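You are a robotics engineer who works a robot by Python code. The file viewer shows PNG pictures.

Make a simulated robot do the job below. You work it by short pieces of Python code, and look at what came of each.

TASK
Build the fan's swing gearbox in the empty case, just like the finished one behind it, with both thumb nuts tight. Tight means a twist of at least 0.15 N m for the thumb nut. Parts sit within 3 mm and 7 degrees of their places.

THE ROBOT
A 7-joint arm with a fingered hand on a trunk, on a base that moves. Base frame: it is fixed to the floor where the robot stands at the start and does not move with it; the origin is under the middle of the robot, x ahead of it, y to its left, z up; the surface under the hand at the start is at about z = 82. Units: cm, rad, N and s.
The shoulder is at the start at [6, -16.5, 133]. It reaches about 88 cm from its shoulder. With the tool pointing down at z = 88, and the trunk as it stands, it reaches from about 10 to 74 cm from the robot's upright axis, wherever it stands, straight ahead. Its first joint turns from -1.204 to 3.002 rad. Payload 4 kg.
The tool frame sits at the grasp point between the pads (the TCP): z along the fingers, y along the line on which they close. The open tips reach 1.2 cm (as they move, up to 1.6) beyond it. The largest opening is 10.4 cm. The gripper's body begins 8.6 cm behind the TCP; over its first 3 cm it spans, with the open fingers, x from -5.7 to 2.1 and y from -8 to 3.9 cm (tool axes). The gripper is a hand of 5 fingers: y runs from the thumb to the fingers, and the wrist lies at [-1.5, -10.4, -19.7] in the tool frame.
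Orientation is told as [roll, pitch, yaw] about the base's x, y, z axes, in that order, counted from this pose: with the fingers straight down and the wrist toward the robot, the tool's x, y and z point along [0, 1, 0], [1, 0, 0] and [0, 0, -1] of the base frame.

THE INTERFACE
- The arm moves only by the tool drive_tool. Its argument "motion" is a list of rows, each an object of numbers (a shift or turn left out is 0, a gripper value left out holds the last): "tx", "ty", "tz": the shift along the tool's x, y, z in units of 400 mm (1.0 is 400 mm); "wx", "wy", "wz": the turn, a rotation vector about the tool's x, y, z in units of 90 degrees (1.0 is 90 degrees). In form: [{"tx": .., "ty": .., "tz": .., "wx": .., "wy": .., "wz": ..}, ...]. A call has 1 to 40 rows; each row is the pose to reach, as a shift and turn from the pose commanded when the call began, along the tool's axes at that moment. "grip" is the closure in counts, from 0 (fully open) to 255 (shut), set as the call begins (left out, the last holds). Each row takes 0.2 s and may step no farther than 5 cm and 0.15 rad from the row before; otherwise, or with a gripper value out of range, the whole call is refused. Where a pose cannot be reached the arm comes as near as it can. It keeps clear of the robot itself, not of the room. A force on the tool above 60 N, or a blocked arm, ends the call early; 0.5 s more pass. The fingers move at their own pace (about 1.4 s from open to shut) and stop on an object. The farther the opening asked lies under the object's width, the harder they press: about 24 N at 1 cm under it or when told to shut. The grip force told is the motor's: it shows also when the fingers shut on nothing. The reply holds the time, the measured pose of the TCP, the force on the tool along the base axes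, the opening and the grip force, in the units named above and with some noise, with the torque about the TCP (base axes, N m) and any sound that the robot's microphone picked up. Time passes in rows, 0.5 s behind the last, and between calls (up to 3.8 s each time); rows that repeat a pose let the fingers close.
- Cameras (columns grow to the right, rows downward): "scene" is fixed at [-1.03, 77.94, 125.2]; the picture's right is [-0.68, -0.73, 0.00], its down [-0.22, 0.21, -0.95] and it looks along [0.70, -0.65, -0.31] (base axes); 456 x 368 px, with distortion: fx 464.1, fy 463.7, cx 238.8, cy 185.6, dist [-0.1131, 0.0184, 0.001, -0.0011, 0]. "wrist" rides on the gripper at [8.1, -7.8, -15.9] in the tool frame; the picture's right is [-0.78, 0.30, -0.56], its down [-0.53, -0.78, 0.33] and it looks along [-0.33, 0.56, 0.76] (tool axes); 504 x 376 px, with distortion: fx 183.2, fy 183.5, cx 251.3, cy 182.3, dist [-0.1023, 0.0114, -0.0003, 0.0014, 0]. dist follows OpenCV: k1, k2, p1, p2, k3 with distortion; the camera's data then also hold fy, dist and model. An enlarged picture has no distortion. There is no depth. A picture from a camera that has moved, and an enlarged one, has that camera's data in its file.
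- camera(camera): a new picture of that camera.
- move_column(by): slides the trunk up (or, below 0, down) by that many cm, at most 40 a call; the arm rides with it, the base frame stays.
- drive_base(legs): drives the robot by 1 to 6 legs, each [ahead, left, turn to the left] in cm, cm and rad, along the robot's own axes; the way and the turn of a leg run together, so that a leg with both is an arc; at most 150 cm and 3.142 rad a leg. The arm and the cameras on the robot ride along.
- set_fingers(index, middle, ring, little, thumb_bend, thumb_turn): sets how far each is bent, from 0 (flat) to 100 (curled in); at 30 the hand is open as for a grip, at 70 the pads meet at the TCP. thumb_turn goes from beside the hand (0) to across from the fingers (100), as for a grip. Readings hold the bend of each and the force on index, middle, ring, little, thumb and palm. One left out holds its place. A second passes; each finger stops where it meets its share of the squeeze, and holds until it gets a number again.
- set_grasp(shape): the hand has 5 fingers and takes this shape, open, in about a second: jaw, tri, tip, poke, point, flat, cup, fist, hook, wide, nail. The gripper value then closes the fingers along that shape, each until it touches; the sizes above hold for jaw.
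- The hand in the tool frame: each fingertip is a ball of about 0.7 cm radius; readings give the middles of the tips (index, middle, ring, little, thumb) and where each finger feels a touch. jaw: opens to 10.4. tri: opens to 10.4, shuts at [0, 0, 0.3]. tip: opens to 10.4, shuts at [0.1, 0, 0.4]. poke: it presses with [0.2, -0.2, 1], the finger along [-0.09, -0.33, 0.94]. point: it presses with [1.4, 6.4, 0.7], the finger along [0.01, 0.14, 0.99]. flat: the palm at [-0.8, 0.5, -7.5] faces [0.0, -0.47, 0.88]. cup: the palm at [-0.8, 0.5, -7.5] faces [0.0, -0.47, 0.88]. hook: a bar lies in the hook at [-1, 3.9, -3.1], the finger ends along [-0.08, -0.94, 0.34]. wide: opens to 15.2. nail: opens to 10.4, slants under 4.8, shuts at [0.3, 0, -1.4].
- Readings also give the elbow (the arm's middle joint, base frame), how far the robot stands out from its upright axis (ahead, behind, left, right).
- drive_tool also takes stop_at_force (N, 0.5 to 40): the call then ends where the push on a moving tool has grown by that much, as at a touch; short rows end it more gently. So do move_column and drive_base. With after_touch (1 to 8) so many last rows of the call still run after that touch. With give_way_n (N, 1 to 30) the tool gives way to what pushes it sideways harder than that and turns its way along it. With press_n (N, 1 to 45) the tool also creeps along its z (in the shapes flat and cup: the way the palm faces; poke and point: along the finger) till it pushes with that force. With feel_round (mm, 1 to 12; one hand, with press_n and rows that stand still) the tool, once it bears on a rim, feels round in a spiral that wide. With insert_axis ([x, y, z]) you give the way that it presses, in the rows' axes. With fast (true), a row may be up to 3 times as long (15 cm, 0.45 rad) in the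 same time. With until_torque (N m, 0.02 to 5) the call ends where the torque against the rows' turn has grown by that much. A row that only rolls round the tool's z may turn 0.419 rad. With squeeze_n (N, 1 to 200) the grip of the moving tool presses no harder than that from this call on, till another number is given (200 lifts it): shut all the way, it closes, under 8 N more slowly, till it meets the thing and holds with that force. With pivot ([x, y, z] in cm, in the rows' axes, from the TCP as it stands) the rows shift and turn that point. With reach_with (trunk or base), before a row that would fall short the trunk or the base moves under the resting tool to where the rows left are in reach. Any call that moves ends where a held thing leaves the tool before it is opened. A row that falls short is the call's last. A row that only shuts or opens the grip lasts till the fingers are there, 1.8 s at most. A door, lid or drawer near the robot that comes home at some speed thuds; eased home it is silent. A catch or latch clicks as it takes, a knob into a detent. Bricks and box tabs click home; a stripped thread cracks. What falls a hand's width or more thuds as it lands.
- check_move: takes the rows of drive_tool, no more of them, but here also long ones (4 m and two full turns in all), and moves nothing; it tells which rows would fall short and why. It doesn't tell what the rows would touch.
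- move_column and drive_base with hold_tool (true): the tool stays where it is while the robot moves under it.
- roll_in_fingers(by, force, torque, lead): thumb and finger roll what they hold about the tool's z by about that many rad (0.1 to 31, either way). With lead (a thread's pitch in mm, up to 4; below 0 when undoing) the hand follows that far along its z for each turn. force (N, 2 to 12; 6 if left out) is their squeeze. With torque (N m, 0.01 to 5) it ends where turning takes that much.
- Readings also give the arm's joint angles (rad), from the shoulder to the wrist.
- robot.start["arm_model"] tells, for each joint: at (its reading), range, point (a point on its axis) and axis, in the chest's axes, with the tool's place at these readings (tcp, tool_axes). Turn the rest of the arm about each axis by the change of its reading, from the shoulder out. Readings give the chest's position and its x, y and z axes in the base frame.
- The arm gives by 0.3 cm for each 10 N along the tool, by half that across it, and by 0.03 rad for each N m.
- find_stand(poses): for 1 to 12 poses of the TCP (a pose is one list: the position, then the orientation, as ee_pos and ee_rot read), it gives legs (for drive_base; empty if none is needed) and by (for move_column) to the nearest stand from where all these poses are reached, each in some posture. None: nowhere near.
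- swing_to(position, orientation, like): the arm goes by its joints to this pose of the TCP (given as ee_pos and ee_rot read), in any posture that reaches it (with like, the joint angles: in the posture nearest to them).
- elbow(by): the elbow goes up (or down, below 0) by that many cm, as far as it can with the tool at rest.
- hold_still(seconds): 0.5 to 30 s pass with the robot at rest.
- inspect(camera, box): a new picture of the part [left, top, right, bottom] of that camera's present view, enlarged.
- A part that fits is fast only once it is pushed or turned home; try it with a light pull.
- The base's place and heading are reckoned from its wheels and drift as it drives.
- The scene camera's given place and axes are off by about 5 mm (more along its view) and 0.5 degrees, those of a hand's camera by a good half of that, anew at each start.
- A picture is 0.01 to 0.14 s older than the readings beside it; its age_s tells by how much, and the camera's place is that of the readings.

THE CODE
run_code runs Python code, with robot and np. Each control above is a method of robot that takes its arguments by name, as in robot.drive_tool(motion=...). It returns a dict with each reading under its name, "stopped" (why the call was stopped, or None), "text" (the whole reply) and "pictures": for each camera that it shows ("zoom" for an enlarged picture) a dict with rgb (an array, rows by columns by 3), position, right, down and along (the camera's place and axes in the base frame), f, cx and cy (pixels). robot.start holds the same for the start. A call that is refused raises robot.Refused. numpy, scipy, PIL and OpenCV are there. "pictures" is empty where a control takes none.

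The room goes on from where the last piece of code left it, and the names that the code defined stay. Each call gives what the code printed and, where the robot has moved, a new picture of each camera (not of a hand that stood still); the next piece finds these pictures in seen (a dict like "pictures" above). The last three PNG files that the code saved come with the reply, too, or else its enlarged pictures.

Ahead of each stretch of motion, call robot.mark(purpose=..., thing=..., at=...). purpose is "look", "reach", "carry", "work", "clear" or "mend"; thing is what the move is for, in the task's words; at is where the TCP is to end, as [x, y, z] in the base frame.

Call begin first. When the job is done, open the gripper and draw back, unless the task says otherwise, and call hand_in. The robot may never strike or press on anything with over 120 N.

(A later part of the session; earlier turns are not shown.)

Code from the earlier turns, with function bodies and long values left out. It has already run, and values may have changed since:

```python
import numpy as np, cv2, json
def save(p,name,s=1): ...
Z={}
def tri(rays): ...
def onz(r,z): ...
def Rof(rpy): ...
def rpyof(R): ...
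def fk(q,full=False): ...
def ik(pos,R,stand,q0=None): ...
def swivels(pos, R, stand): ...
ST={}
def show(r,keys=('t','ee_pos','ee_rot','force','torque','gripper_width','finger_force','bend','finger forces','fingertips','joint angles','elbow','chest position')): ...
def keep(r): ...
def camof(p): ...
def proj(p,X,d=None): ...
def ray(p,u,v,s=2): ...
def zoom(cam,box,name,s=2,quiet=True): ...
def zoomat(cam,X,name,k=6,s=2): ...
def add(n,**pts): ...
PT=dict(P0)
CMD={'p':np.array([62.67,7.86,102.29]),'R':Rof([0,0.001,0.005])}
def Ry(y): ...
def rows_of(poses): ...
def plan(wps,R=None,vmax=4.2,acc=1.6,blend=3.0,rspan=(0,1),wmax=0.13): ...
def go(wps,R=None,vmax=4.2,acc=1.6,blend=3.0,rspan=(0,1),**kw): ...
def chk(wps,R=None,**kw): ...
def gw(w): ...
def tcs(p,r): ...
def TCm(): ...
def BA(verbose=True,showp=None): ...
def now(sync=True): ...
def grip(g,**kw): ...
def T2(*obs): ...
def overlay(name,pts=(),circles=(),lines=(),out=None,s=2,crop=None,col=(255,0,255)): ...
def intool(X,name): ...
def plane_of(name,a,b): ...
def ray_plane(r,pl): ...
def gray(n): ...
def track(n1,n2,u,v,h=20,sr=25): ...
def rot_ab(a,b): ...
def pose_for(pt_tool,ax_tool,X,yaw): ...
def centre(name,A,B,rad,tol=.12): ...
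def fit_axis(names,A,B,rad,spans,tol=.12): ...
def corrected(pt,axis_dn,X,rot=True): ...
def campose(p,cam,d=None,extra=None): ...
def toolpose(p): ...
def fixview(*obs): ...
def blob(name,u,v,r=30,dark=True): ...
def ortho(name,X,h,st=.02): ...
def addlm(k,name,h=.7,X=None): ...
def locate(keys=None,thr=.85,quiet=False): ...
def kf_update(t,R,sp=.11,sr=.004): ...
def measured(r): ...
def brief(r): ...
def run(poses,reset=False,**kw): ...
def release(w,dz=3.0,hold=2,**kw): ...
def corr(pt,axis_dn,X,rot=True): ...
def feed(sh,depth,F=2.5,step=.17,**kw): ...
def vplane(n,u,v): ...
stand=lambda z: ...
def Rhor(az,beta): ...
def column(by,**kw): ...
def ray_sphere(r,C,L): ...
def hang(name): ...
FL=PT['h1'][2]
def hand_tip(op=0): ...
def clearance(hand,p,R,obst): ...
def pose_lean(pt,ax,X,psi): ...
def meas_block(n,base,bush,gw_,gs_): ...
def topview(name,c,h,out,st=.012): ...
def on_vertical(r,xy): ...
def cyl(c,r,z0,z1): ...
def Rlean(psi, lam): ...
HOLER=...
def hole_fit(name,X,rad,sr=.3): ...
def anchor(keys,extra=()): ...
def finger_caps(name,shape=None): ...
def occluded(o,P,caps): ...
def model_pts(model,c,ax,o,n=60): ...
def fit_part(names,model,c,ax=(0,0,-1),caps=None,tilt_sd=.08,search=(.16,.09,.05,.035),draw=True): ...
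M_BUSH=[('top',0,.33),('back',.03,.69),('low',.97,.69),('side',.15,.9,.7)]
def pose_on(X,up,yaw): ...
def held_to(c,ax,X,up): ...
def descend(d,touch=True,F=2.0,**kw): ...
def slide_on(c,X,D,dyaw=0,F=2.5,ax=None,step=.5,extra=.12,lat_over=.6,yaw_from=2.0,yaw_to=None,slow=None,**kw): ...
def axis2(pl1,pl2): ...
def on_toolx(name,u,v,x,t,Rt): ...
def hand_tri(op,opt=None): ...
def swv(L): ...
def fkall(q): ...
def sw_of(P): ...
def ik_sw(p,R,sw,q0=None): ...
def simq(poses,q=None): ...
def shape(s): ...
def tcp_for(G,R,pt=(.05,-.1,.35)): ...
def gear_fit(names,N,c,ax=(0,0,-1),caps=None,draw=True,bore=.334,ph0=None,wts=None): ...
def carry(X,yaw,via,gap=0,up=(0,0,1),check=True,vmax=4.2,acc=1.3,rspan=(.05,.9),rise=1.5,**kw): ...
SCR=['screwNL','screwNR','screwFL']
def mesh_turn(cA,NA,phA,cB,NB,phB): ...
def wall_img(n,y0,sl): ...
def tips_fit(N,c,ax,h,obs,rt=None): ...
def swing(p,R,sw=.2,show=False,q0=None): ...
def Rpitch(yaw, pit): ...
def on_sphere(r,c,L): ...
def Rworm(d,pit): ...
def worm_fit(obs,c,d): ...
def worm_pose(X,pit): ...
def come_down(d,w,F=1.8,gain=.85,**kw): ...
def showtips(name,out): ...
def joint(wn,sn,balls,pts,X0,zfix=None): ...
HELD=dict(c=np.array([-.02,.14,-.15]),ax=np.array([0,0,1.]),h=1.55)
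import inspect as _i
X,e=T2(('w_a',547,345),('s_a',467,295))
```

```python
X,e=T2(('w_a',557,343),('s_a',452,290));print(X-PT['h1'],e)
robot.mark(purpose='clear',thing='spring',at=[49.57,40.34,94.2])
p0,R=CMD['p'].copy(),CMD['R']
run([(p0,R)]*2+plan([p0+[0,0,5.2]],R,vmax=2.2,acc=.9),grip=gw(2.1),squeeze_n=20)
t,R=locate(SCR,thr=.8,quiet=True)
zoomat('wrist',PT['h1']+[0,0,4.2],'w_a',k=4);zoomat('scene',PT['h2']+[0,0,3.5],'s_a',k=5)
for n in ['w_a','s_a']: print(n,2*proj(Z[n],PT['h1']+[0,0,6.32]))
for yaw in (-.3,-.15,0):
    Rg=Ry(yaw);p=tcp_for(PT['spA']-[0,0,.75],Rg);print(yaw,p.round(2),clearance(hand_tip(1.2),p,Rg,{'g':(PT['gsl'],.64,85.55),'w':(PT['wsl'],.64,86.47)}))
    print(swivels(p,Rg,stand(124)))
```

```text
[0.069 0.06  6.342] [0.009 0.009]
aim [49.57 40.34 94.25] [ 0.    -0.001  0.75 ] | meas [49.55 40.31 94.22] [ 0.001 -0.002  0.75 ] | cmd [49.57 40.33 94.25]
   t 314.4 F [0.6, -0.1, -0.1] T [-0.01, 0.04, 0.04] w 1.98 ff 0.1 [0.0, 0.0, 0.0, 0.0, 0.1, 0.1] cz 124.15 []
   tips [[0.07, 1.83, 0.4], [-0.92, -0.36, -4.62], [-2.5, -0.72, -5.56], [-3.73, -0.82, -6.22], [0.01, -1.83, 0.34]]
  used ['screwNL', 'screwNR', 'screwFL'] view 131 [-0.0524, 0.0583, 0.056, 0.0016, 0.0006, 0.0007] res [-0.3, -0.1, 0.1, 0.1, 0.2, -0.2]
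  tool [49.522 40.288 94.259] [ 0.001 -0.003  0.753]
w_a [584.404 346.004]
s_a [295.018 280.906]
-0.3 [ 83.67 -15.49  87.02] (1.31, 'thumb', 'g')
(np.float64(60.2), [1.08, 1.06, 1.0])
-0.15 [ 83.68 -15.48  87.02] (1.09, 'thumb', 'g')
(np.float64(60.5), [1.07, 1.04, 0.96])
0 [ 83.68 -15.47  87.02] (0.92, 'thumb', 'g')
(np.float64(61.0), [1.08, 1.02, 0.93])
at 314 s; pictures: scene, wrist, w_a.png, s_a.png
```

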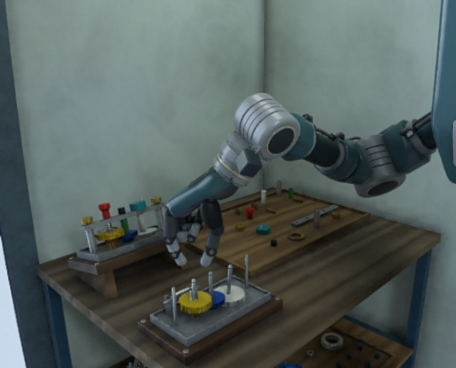

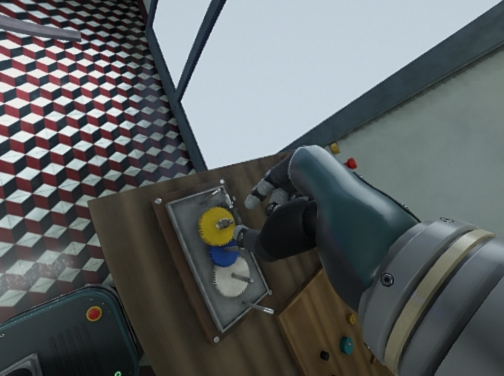

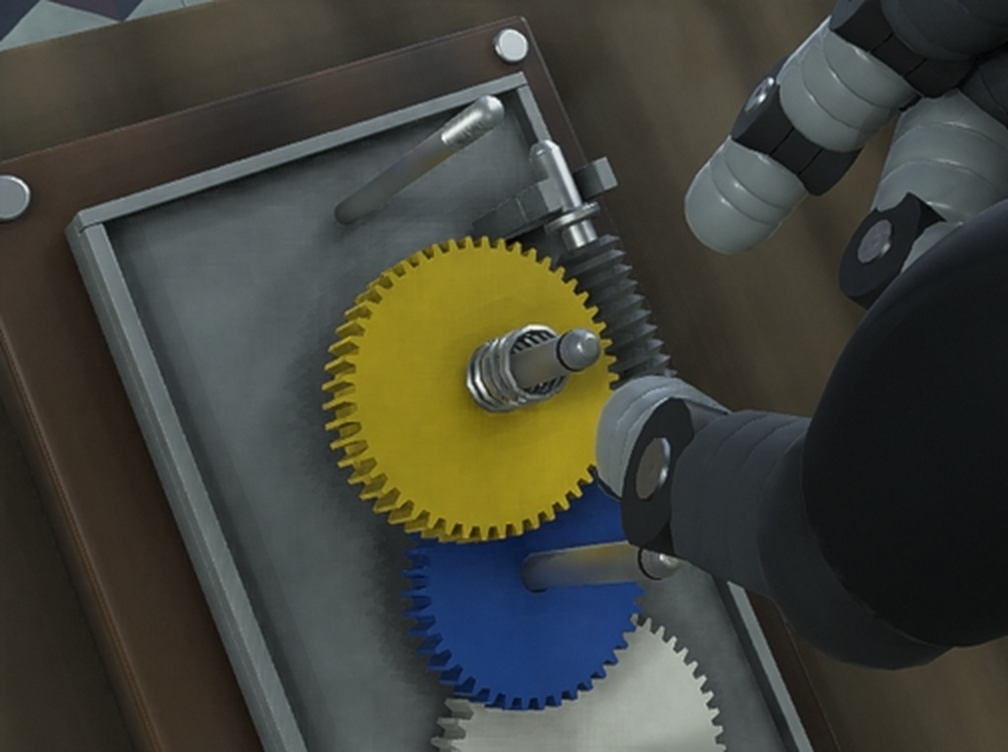

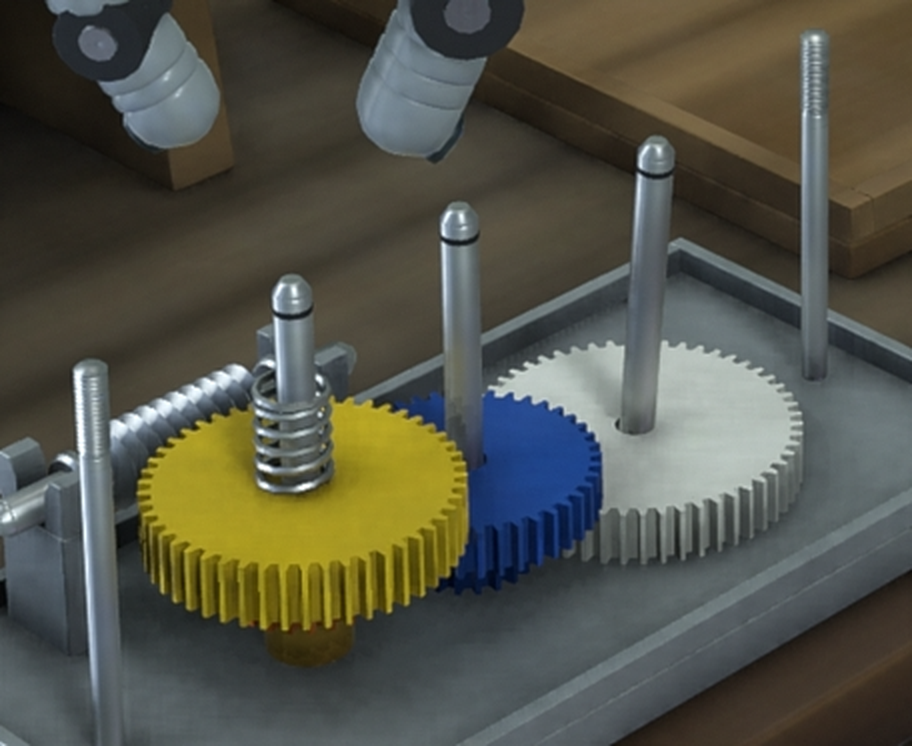

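```python
Rg=Ry(-.15);pg=tcp_for(PT['spA']-[0,0,.75],Rg);swing(pg+[0,0,3.2],Rg,.2,show=True)
zoomat('scene',PT['spA']+[-2,0,-2],'s_b',k=6)
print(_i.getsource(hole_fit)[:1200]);print(HOLER);print(M_BUSH)
```

```text
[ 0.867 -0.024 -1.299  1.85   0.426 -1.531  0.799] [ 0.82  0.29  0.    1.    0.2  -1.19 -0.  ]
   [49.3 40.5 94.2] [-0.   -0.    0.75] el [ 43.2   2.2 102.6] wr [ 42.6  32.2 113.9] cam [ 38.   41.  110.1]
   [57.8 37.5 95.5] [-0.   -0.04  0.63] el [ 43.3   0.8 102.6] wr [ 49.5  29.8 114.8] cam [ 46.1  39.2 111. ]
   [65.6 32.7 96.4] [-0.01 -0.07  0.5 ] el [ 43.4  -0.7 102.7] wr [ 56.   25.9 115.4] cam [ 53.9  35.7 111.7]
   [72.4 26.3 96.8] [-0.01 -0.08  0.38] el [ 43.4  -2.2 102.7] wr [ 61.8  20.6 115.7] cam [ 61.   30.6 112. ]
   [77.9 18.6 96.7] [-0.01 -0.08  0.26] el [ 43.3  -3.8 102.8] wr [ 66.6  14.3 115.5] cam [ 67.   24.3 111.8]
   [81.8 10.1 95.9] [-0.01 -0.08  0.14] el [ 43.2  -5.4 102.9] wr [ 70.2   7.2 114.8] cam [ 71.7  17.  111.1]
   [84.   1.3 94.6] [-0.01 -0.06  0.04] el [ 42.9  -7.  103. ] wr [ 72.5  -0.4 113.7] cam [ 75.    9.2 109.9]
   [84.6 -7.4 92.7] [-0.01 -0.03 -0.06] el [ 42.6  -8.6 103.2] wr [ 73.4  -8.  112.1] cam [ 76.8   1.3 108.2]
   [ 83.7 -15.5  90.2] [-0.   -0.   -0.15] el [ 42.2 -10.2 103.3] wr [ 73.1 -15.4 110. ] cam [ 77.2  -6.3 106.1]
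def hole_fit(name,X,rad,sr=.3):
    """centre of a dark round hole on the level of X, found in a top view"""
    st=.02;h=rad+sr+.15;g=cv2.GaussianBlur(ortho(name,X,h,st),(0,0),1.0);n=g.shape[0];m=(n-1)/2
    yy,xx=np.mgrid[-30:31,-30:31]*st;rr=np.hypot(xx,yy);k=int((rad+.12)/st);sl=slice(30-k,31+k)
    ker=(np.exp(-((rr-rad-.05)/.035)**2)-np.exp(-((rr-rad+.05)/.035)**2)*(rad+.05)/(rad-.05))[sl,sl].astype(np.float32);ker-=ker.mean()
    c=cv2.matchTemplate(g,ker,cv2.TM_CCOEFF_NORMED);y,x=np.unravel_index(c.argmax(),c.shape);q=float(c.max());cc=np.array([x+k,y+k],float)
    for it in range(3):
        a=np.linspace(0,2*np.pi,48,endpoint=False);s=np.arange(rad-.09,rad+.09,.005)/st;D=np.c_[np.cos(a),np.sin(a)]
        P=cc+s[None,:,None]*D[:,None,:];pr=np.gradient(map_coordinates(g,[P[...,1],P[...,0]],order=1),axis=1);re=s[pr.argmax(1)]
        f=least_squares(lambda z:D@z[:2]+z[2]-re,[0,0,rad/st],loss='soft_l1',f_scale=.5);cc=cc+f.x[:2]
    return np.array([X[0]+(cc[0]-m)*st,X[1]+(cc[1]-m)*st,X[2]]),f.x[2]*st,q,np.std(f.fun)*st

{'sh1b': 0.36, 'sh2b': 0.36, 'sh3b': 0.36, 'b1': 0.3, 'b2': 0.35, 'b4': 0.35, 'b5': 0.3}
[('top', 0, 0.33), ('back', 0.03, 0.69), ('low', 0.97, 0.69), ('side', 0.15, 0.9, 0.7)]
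at 314 s; pictures: s_b.png
```

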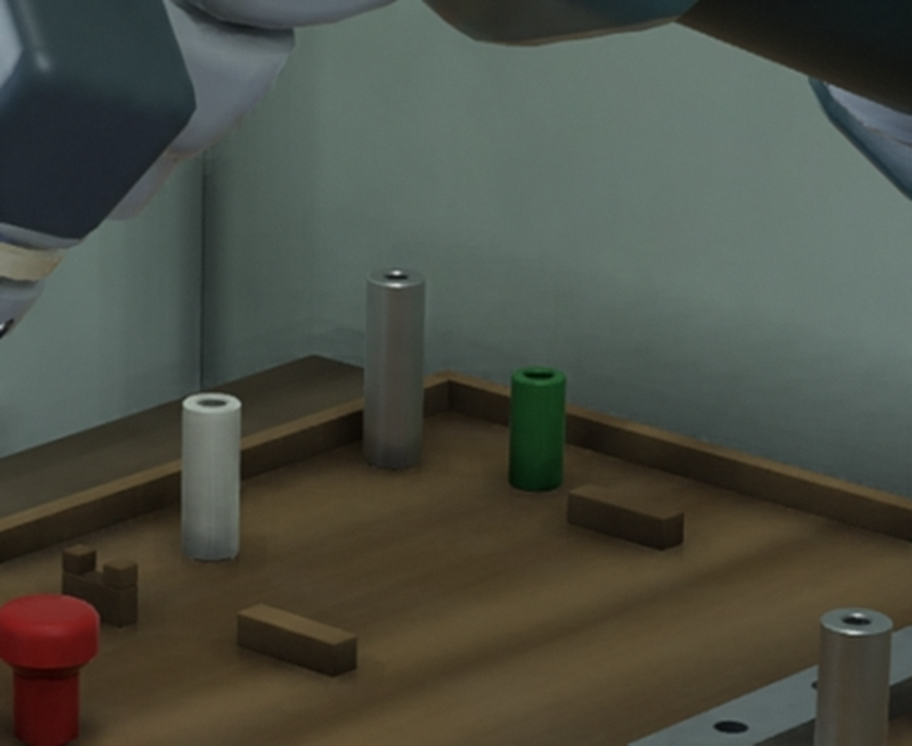

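```python
MOD={'nutR':(PT['mnutR'],1.2,95.2),'crank':(np.array([75,34.6,0]),1.8,95.9),'black':(PT['mblack'],.8,95.1),'case':(np.array([72,32,0]),4.5,90.2),'stR':(PT['studRb'],.3,91.1),'h2':(PT['h2'],.3,90.9),'wsl':(PT['wsl'],.7,86.5)}
def swing_clear(p,R,sw=.2,hand=None):
    q2,e=ik_sw(np.array(p,float),R,sw,None);q1=np.array(ST['joint angles']);best=(9,)
    for s in np.linspace(0,1,41):
        P,t,Rq=fkall(q1+(q2-q1)*s);c=clearance(hand or hand_tip(1.0),t,Rq,MOD)
        if c[0]<best[0]: best=c+(round(s,2),)
    return best
b=swing_clear(pg+[0,0,3.2],Rg);print(b)
if b[0]>1.5:
    robot.mark(purpose='reach',thing='spacer',at=[float(v) for v in pg])
    swing(pg+[0,0,3.2],Rg,.2)
    t,R=anchor(['b1','b2','b4','b5'])
    zoomat('wrist',PT['spA']+[0,0,-.5],'w_a',k=5);zoomat('scene',PT['spA']+[0,0,.5],'s_a',k=8)
    for n in ['w_a','s_a']: print(n,2*proj(Z[n],PT['spA']))
```

```text
(1.59, 'index', 'nutR', np.float64(0.35))
swing meas [ 83.8  -15.47  90.31] [-0.002 -0.001 -0.147] elbow [42.1, -9.91, 103.14] None
   t 317.9 F [0.7, 0.3, -0.8] T [0.03, -0.04, -0.02] w 1.98 ff 0.0 [0.0, 0.0, 0.1, 0.1, 0.0, 0.0] cz 124.38 []
   tips [[0.07, 1.83, 0.4], [-0.92, -0.36, -4.62], [-2.5, -0.72, -5.56], [-3.73, -0.82, -6.22], [0.01, -1.83, 0.34]]
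  tool [ 83.796 -15.426  90.354] [-0.001 -0.001 -0.147] cmd [ 83.676 -15.482  90.223]
w_a [533.378 357.084]
s_a [449.248 396.511]
at 318 s; pictures: scene, wrist, w_a.png, s_a.png
```

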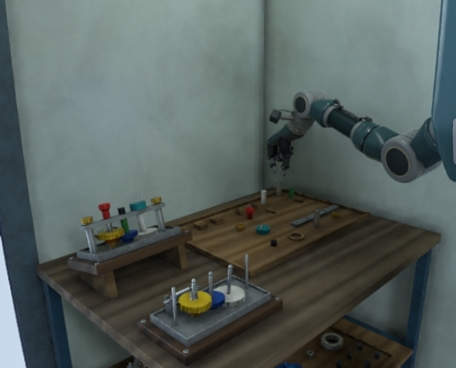

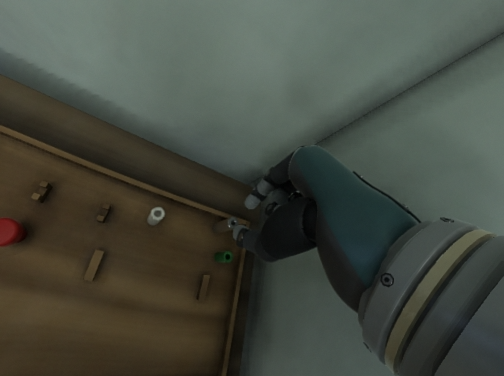

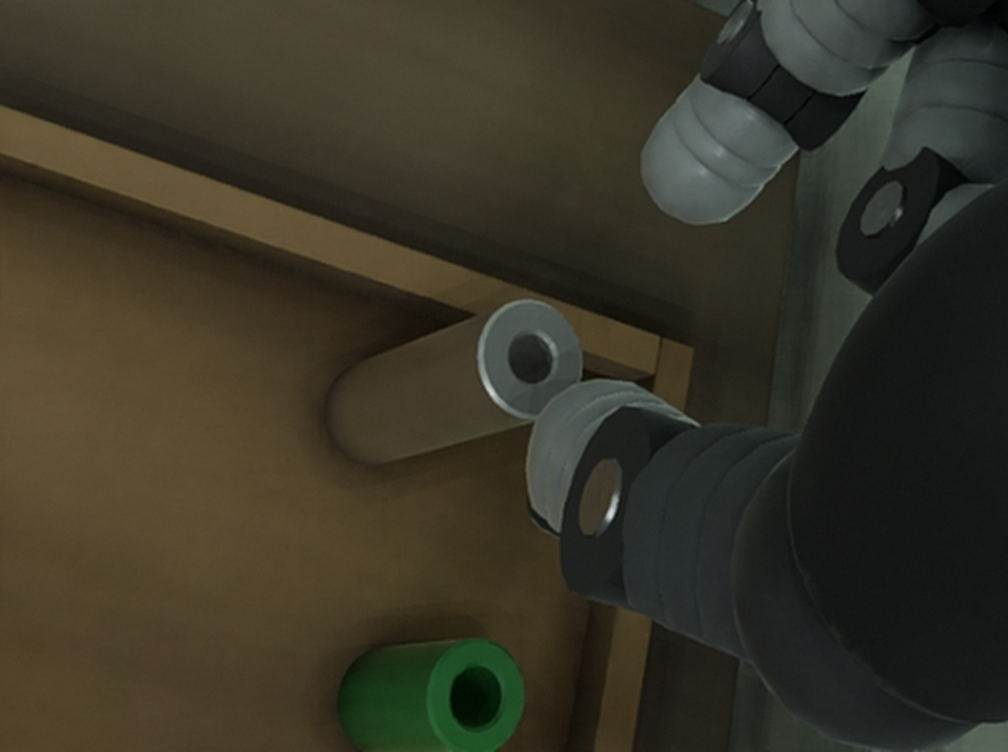

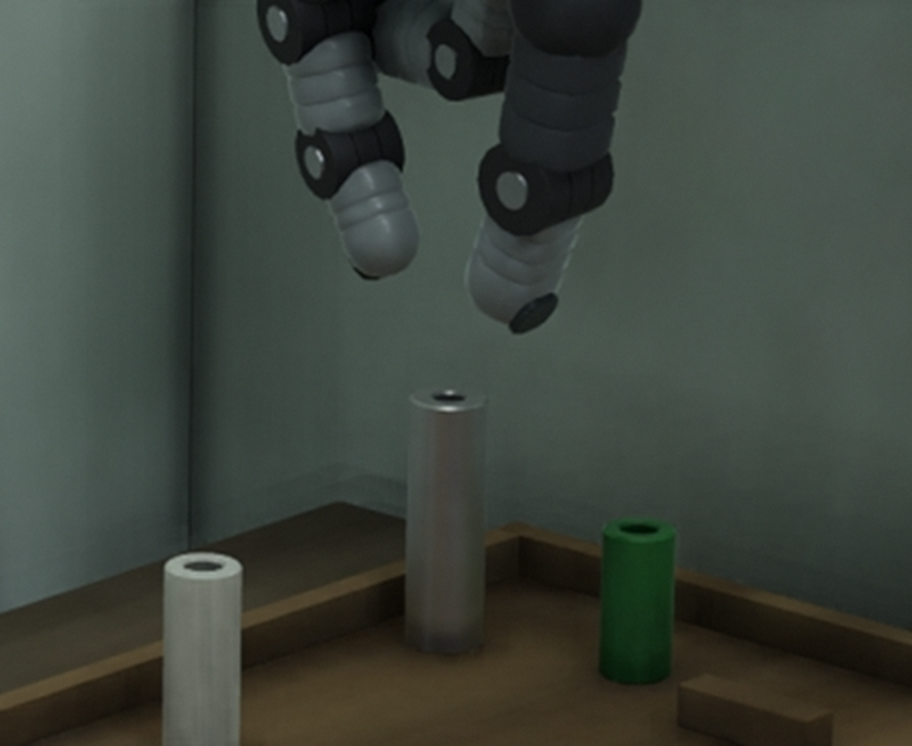

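```python
t,R,X,P,Bt=joint('w_a','s_a',[(0,(697,168),(381,239)),(4,(599,452),(513,278))],[(87.42,(531,357),(448.5,397))],PT['spA'])
print(intool(X,'w_a'))
print(T2(('w_a',475,698),('s_a',638,527)),PT['gsl'])
d=tcp_for(X-[0,0,.8],R,(.04,-.1,.35))-t;print(d)
for n in ['w_a','s_a']: overlay(n,circles=[(X,.68),(X,.29),(X-[0,0,4.6],.68)],pts=[t+R@b for b in Bt])
```

```text
tool [ 83.79 -15.44  90.3 ] part [ 83.55 -15.37  87.43] balls [[0.02, 1.66, 0.41], [0.05, -1.79, 0.32]] part in tool [ 0.03 -0.24  0.36] contact z 89.94 rms 0.63
[ 0.036 -0.248  2.873]
(array([ 80.076, -16.553,  85.577]), array([0.012, 0.012])) [ 80.139 -16.614  85.547]
[-0.144  0.014 -3.323]
at 318 s; pictures: w_a.png, s_a.png
```

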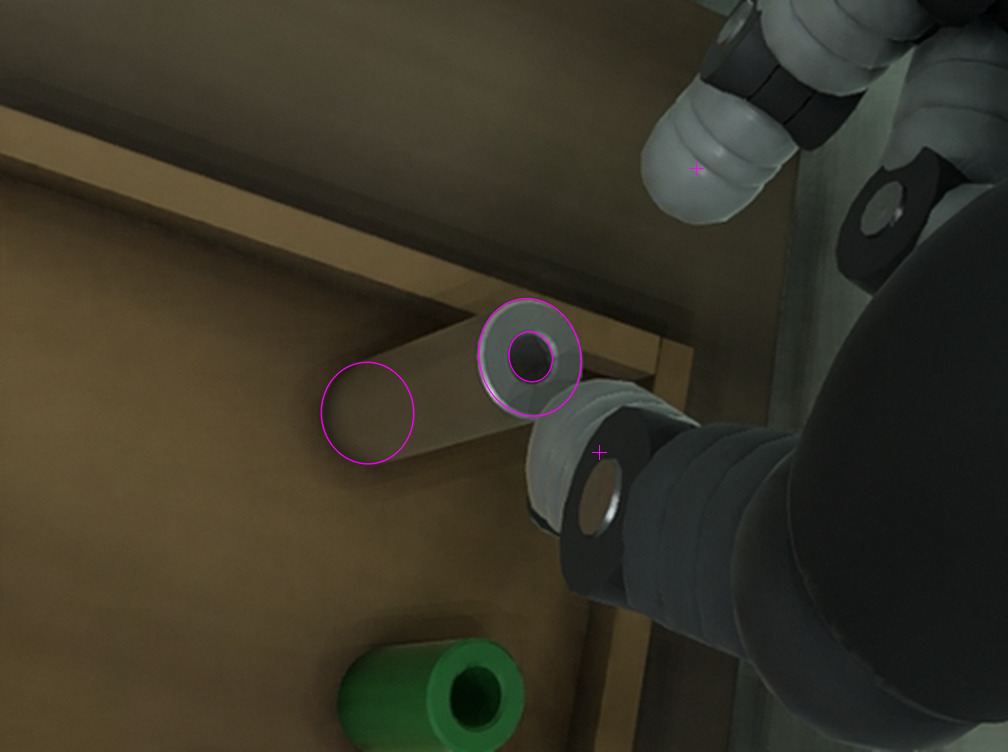

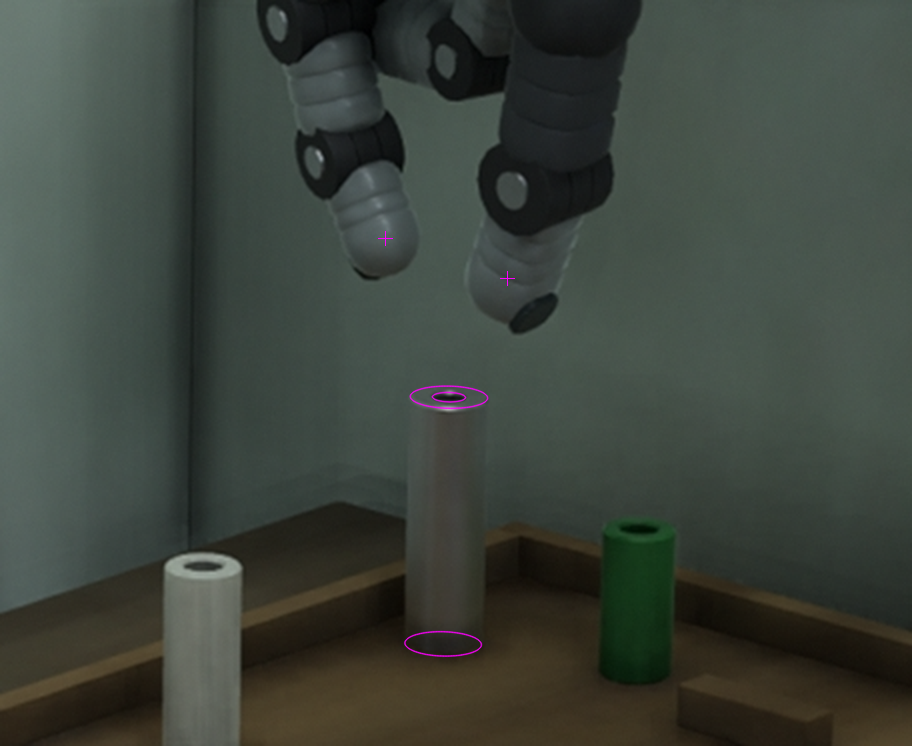

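```python
PT['spA']=X.copy()
come_down(np.array([-.18,.02,-3.35]),2.5)
zoomat('wrist',PT['spA']+[0,0,-1.2],'w_a',k=5);zoomat('scene',PT['spA']+[0,0,-.8],'s_a',k=8)
t,R=toolpose(Z['w_a']);Xw=onz(ray(Z['w_a'],*(2*proj(Z['w_a'],PT['spA']))),87.43)
for n in ['w_a','s_a']: print(n,2*proj(Z[n],PT['spA']))
print(t,intool(PT['spA'],'w_a'))
```

```text
aim [ 83.52 -15.46  86.87] [ 0.    0.   -0.15] | meas [ 83.52 -15.5   86.86] [-0.002 -0.001 -0.146] | cmd [ 83.52 -15.48  86.87]
   t 320.2 F [0.8, -0.3, 0.5] T [0.02, -0.05, 0.0] w 2.34 ff 0.1 [0.0, 0.1, 0.1, 0.1, 0.0, 0.0] cz 124.38 []
   tips [[0.02, 1.91, 0.39], [-0.92, -0.36, -4.62], [-2.5, -0.72, -5.56], [-3.73, -0.82, -6.22], [-0.07, -2.03, 0.27]]
w_a [566.166 343.978]
s_a [448.967 333.595]
[ 83.483 -15.463  86.851] [ 0.098  0.053 -0.578]
at 320 s; pictures: scene, wrist, w_a.png, s_a.png
```

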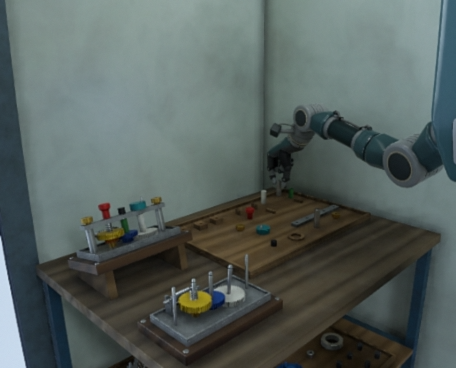

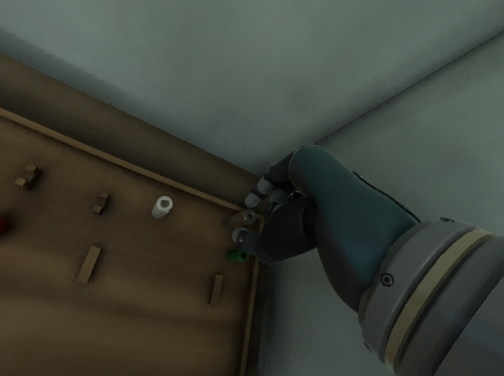

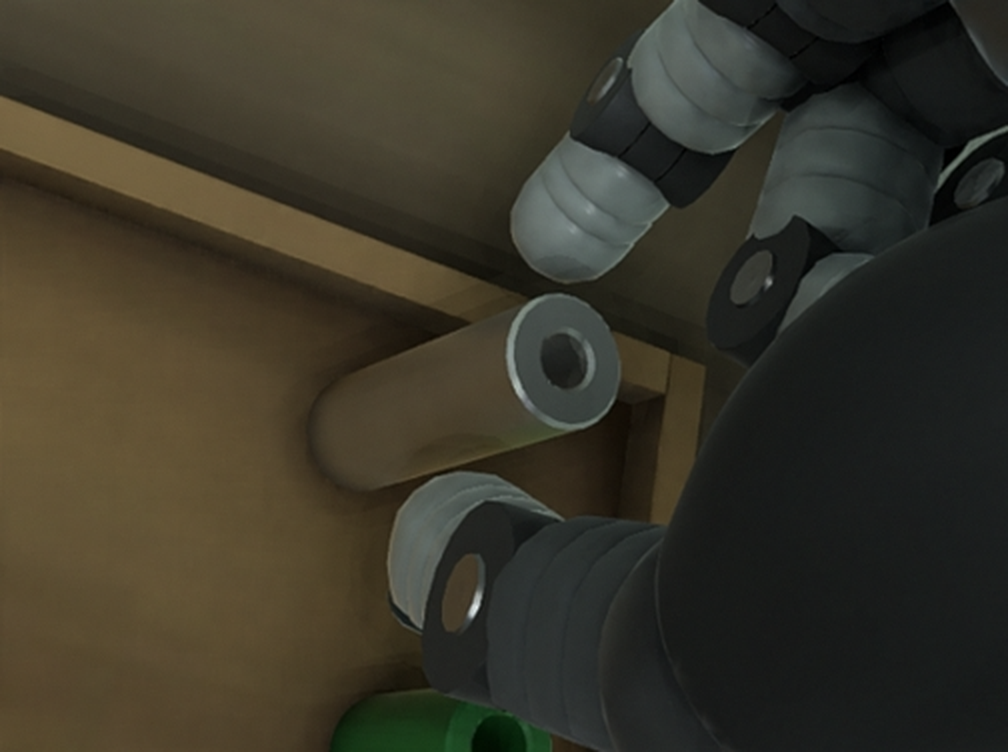

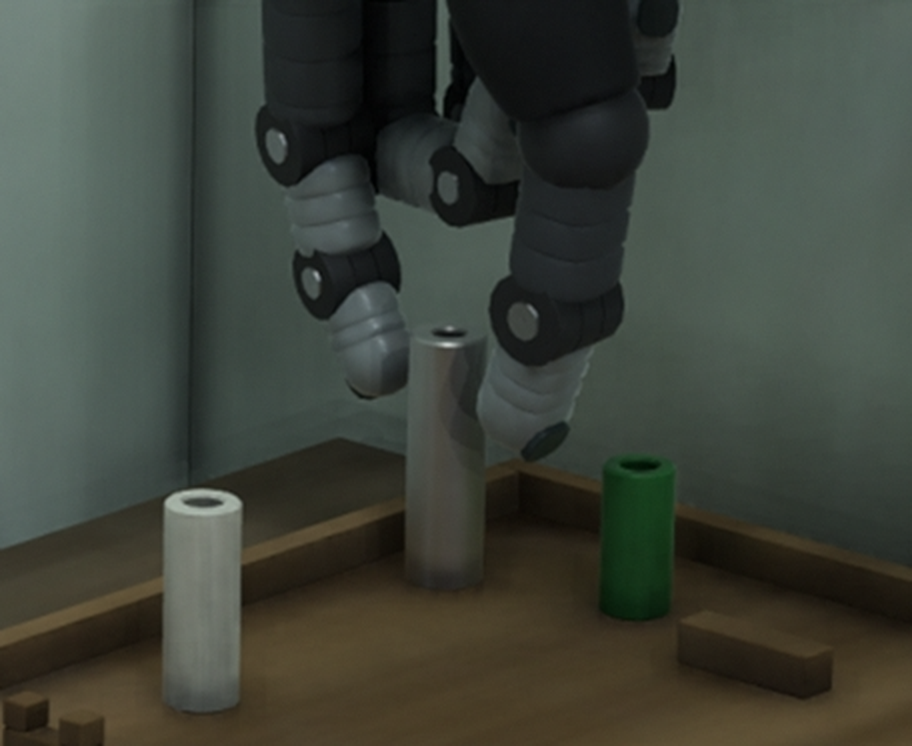

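```python
t,R,X,P,Bt=joint('w_a','s_a',[(0,(567,226),(372,360)),(4,(460,545),(523,404))],[(87.42,(565,359),(448.5,333))],PT['spA'])
print(intool(X,'w_a'))
```

```text
tool [ 83.61 -15.39  86.9 ] part [ 83.54 -15.35  87.44] balls [[0.06, 1.81, 0.4], [0.06, -2.01, 0.28]] part in tool [ 0.04 -0.08  0.34] contact z 86.55 rms 0.99
[ 0.036 -0.079 -0.541]
at 320 s; pictures: none, as the robot has not moved
```

```python
PT['spA']=X.copy()
grip(255,squeeze_n=4.5)
zoomat('wrist',PT['spA']+[0,0,-1.8],'w_a',k=5);zoomat('scene',PT['spA']+[0,0,-1.5],'s_a',k=8)
for n in ['w_a','s_a']: overlay(n,circles=[(X,.68),(X,.29),(X-[0,0,4.6],.68)])
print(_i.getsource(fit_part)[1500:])
```

```text
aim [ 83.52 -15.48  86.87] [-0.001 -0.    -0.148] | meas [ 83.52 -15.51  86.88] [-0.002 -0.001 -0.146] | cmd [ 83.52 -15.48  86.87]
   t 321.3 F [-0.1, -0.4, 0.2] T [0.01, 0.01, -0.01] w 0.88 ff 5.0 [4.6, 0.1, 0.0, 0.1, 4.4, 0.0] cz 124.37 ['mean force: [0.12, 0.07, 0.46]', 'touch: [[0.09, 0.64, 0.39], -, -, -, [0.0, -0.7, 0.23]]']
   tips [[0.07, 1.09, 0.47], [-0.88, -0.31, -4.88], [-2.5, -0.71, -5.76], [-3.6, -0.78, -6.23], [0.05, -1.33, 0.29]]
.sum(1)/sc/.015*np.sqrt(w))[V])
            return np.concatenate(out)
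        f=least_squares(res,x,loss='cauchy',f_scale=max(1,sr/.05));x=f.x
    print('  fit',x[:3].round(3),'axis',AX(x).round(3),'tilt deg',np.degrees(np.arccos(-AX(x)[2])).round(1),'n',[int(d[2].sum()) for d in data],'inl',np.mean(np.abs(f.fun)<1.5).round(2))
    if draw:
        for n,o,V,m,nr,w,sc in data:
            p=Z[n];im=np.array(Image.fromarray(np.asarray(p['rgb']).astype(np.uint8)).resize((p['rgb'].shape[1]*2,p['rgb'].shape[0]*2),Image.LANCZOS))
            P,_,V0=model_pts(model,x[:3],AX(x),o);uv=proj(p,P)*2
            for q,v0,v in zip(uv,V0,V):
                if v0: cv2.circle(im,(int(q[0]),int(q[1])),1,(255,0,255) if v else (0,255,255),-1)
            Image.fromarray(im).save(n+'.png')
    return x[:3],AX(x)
at 321 s; pictures: scene, wrist, w_a.png, s_a.png
```

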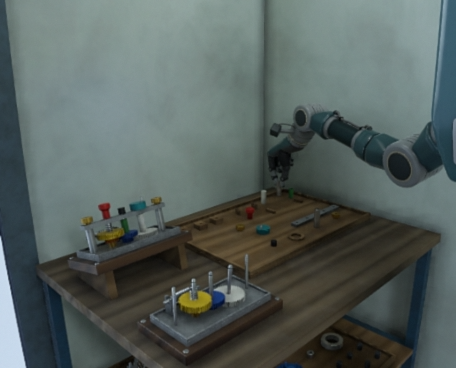

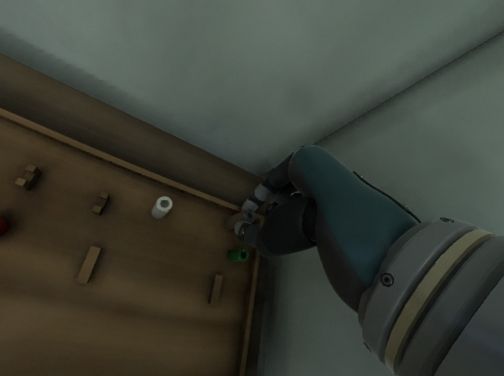

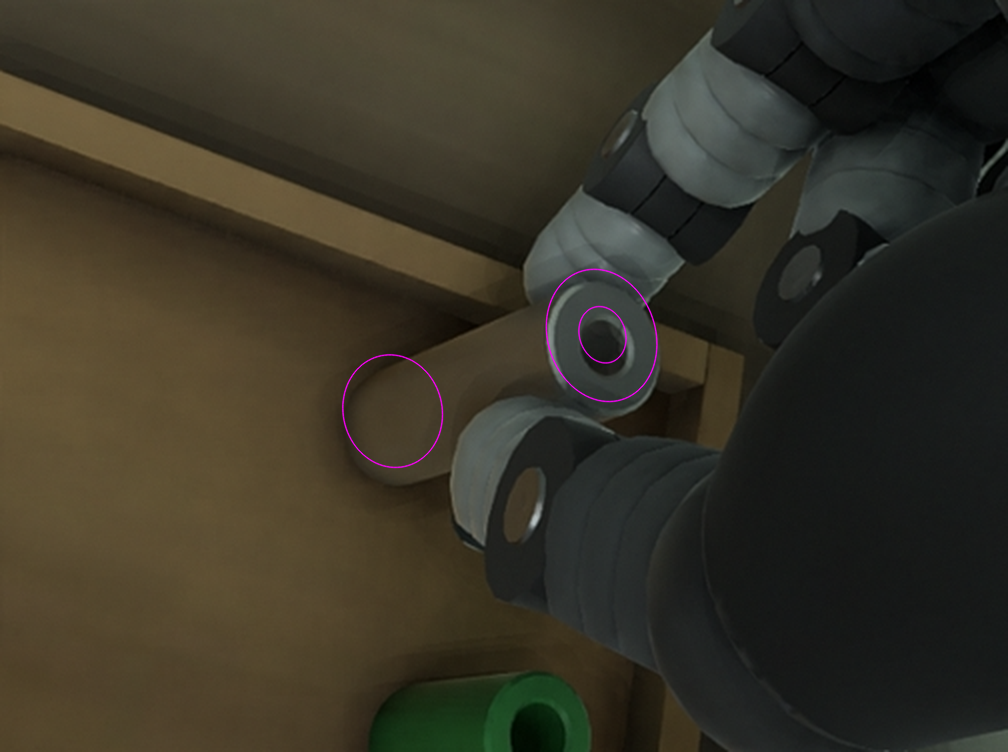

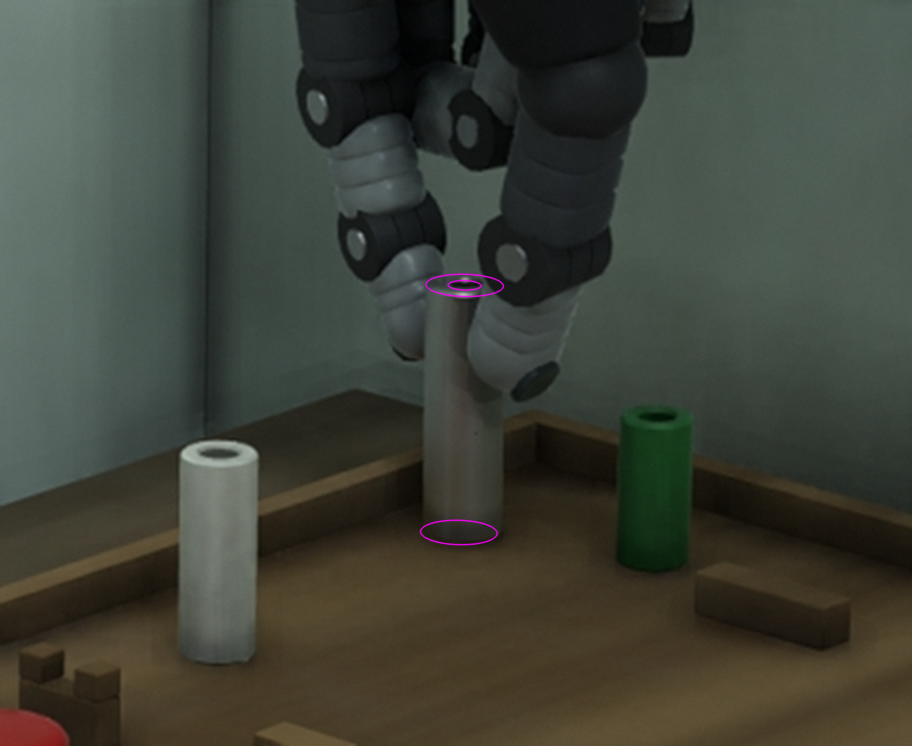

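```python
HELD.update(c=np.array([.04,-.06,-.55]),ax=np.array([0,-.01,1.]),h=4.6)
p0=CMD['p'].copy();STOP_L=PT['studLb']+[0,0,6.5];STOP_R=PT['studRb']+[0,0,6.5]
via=[p0+[0,0,7.5],np.array([62,14,98.0])]
carry(STOP_L,.75,via,gap=.6,check=True,rspan=(.12,.9))
```

```text
rows 22 elbow y min -10.4 z min 94.2 q end [ 0.41 -0.38 -0.94  1.74 -0.05 -1.64  0.26]
every row is in reach
fingertips at the last pose, as now bent (base frame): [[50.2, 45.2, 95.4], [49.8, 43.4, 100.7], [50.6, 42.0, 101.5], [51.3, 41.1, 102.1], [48.5, 43.5, 95.5]]
at 321 s; pictures: scene, wrist
```

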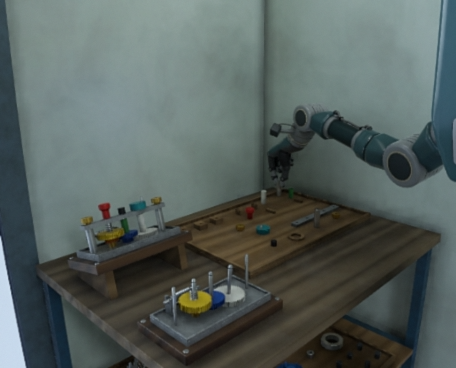

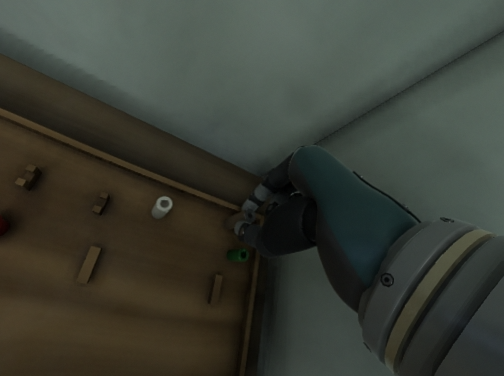

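```python
robot.mark(purpose='carry',thing='spacer',at=[49.3,44.3,88.65])
carry(STOP_L,.75,via,gap=.6,check=False,rspan=(.12,.9))
t,R=locate(SCR,thr=.8,quiet=True)
c=t+R@HELD['c'];ax=R@HELD['ax']
zoomat('wrist',c+ax*2.8,'w_a',k=5);zoomat('scene',c+ax*2.8,'s_a',k=6)
for n in ['w_a','s_a']: overlay(n,circles=[(c,.68),(c,.29),(c+ax*4.6,.68),(STOP_L,.2)])
```

```text
rows 22 elbow y min -10.4 z min 94.2 q end [ 0.41 -0.38 -0.94  1.74 -0.05 -1.64  0.26]
aim [49.34 44.28 95.74] [ 0.   -0.01  0.75] | meas [49.36 44.38 95.68] [-0.001 -0.007  0.751] | cmd [49.36 44.34 95.69]
   t 327.0 F [0.2, 0.4, -0.2] T [0.01, 0.0, -0.02] w 0.15 ff 4.6 [5.5, 0.0, 0.0, 0.0, 5.4, 0.0] cz 124.18 ['touch: [[0.03, 0.57, 0.52], -, -, -, [0.02, -0.75, 0.33]]']
   tips [[0.05, 1.01, 0.5], [-0.89, -0.35, -5.52], [-2.44, -0.53, -6.38], [-3.69, -0.59, -6.94], [-0.01, -1.32, 0.42]]
  used ['screwNL', 'screwNR', 'screwFL'] view 135 [-0.0211, -0.0447, 0.0706, -0.0025, 0.0, -0.0] res [0.0, 0.1, 0.2, 0.3, -0.1, -0.3]
  tool [49.399 44.288 95.808] [-0.002 -0.006  0.751]
at 327 s; pictures: scene, wrist, w_a.png, s_a.png
```

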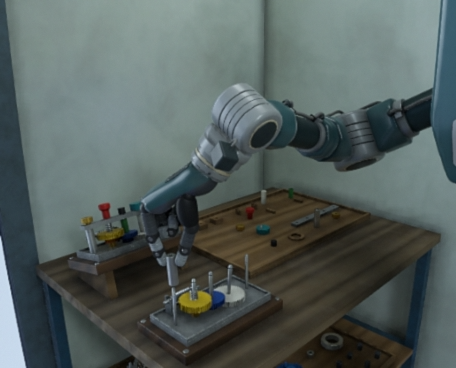

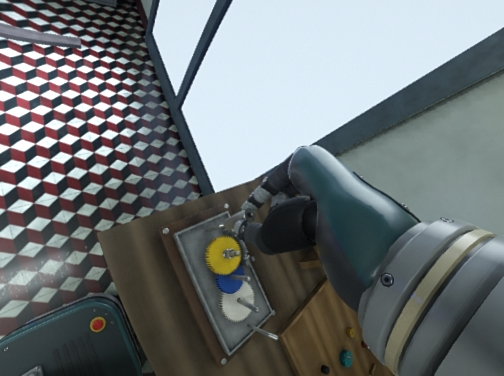

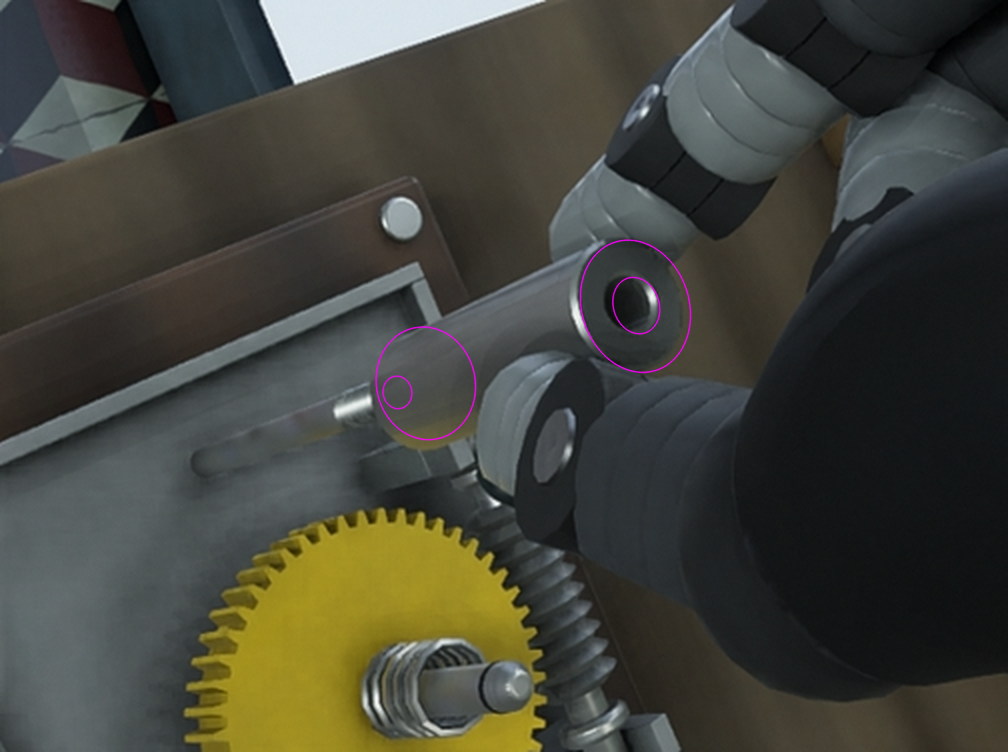

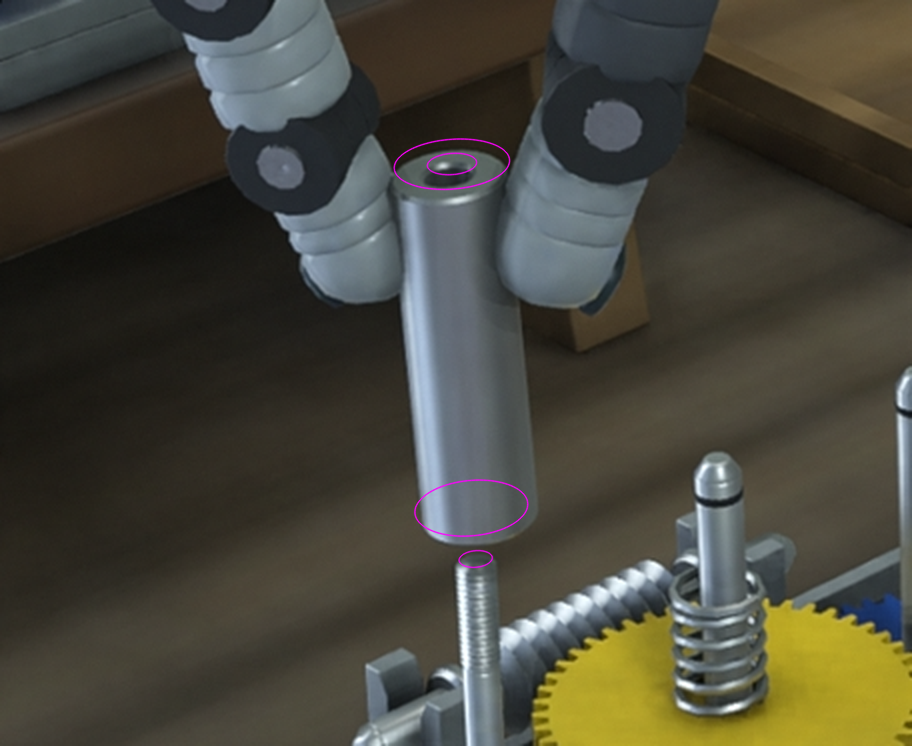

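```python
M_SP=[('top',0,.33),('back',.04,.69),('low',4.54,.69),('side',.3,4.4,.70)]
c1,ax1=fit_part(['w_a','s_a'],M_SP,c-[0,0,.13],ax)
print('bottom',c1+ax1*4.6-STOP_L,'top',c1-STOP_L)
print(on_vertical(ray(Z['s_a'],476,562),PT['studLb'])-STOP_L)
```

```text
fit [49.383 44.313 96.204] axis [-0.033 -0.028 -0.999] tilt deg 2.5 n [128, 133] inl 0.92
bottom [-0.034 -0.084  0.524] top [0.119 0.044 5.12 ]
[-0.001 -0.001 -0.041]
at 327 s; pictures: w_a.png, s_a.png
```

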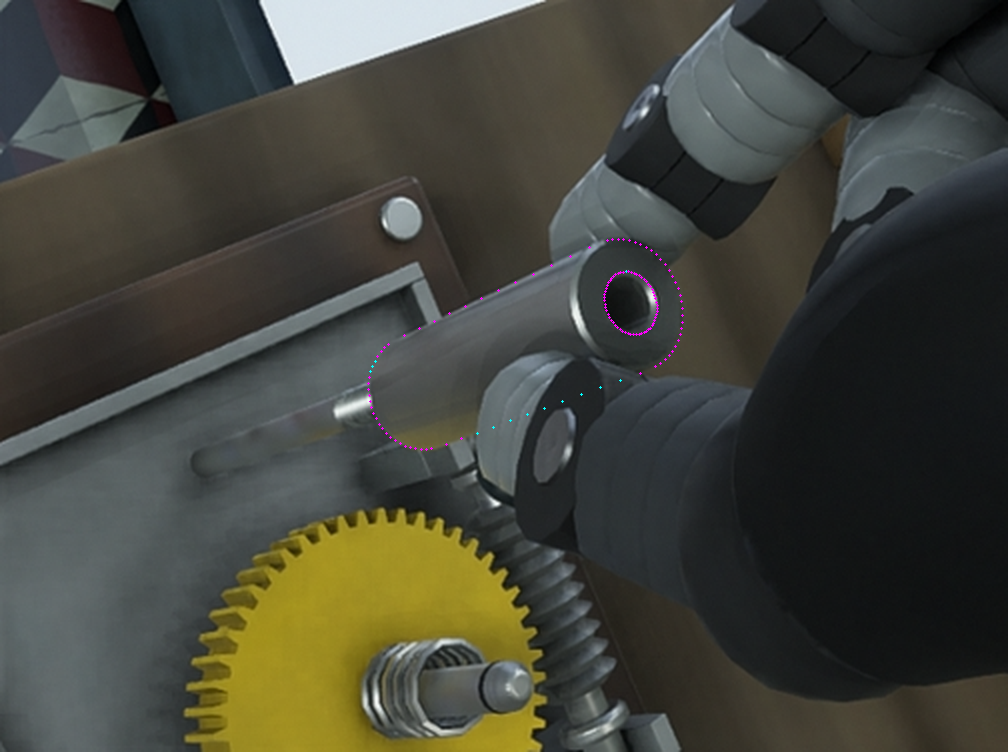

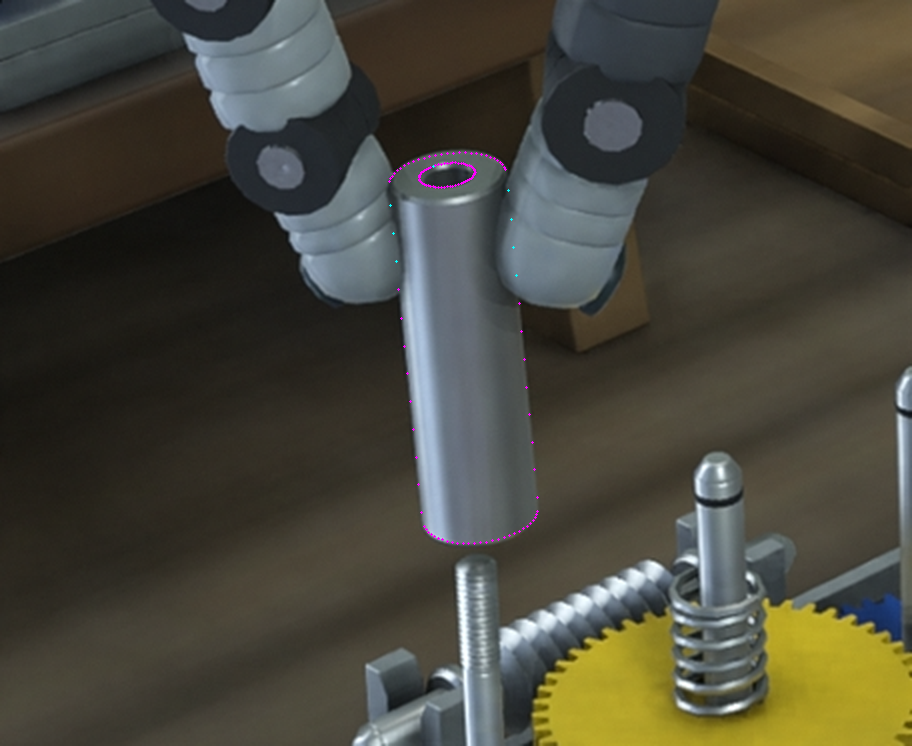

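```python
r=slide_on(c1,PT['studLb'],c1[2]-4.6-FL,F=2.2,ax=ax1,lat_over=.4,extra=.1,step=.5)
print(r['stopped'])
t,R=locate(SCR,thr=.8,quiet=True)
c=t+R@HELD['c'];ax=R@HELD['ax'];print(c-PT['studLb'])
zoomat('wrist',c+ax*1.8,'w_a',k=4);zoomat('scene',c+ax*1.8,'s_a',k=5)
```

```text
aim [49.26 44.31 88.57] [-0.003 -0.053  0.75 ] | meas [49.33 44.31 88.8 ] [ 0.004 -0.05   0.751] | cmd [49.28 44.31 88.68]
   t 331.3 F [0.1, -0.5, -0.4] T [0.01, -0.01, -0.02] w 0.38 ff 5.5 [5.8, 0.1, 0.0, 0.0, 5.6, 0.0] cz 124.19 ['touch: [[0.16, 0.66, 0.48], -, -, -, [0.18, -0.74, 0.42]]']
   tips [[0.22, 1.09, 0.5], [-0.92, -0.27, -5.55], [-2.44, -0.53, -6.38], [-3.69, -0.59, -6.94], [-0.02, -1.25, 0.27]]
None
  used ['screwNL'] view 136 [0.0011, -0.0199, -0.0017, -0.0004, -0.0, -0.0001] res [0.0, 0.0]
  tool [49.303 44.289 88.726] [ 0.003 -0.05   0.751]
[-0.051 -0.01   4.687]
at 331 s; pictures: scene, wrist, w_a.png, s_a.png
```

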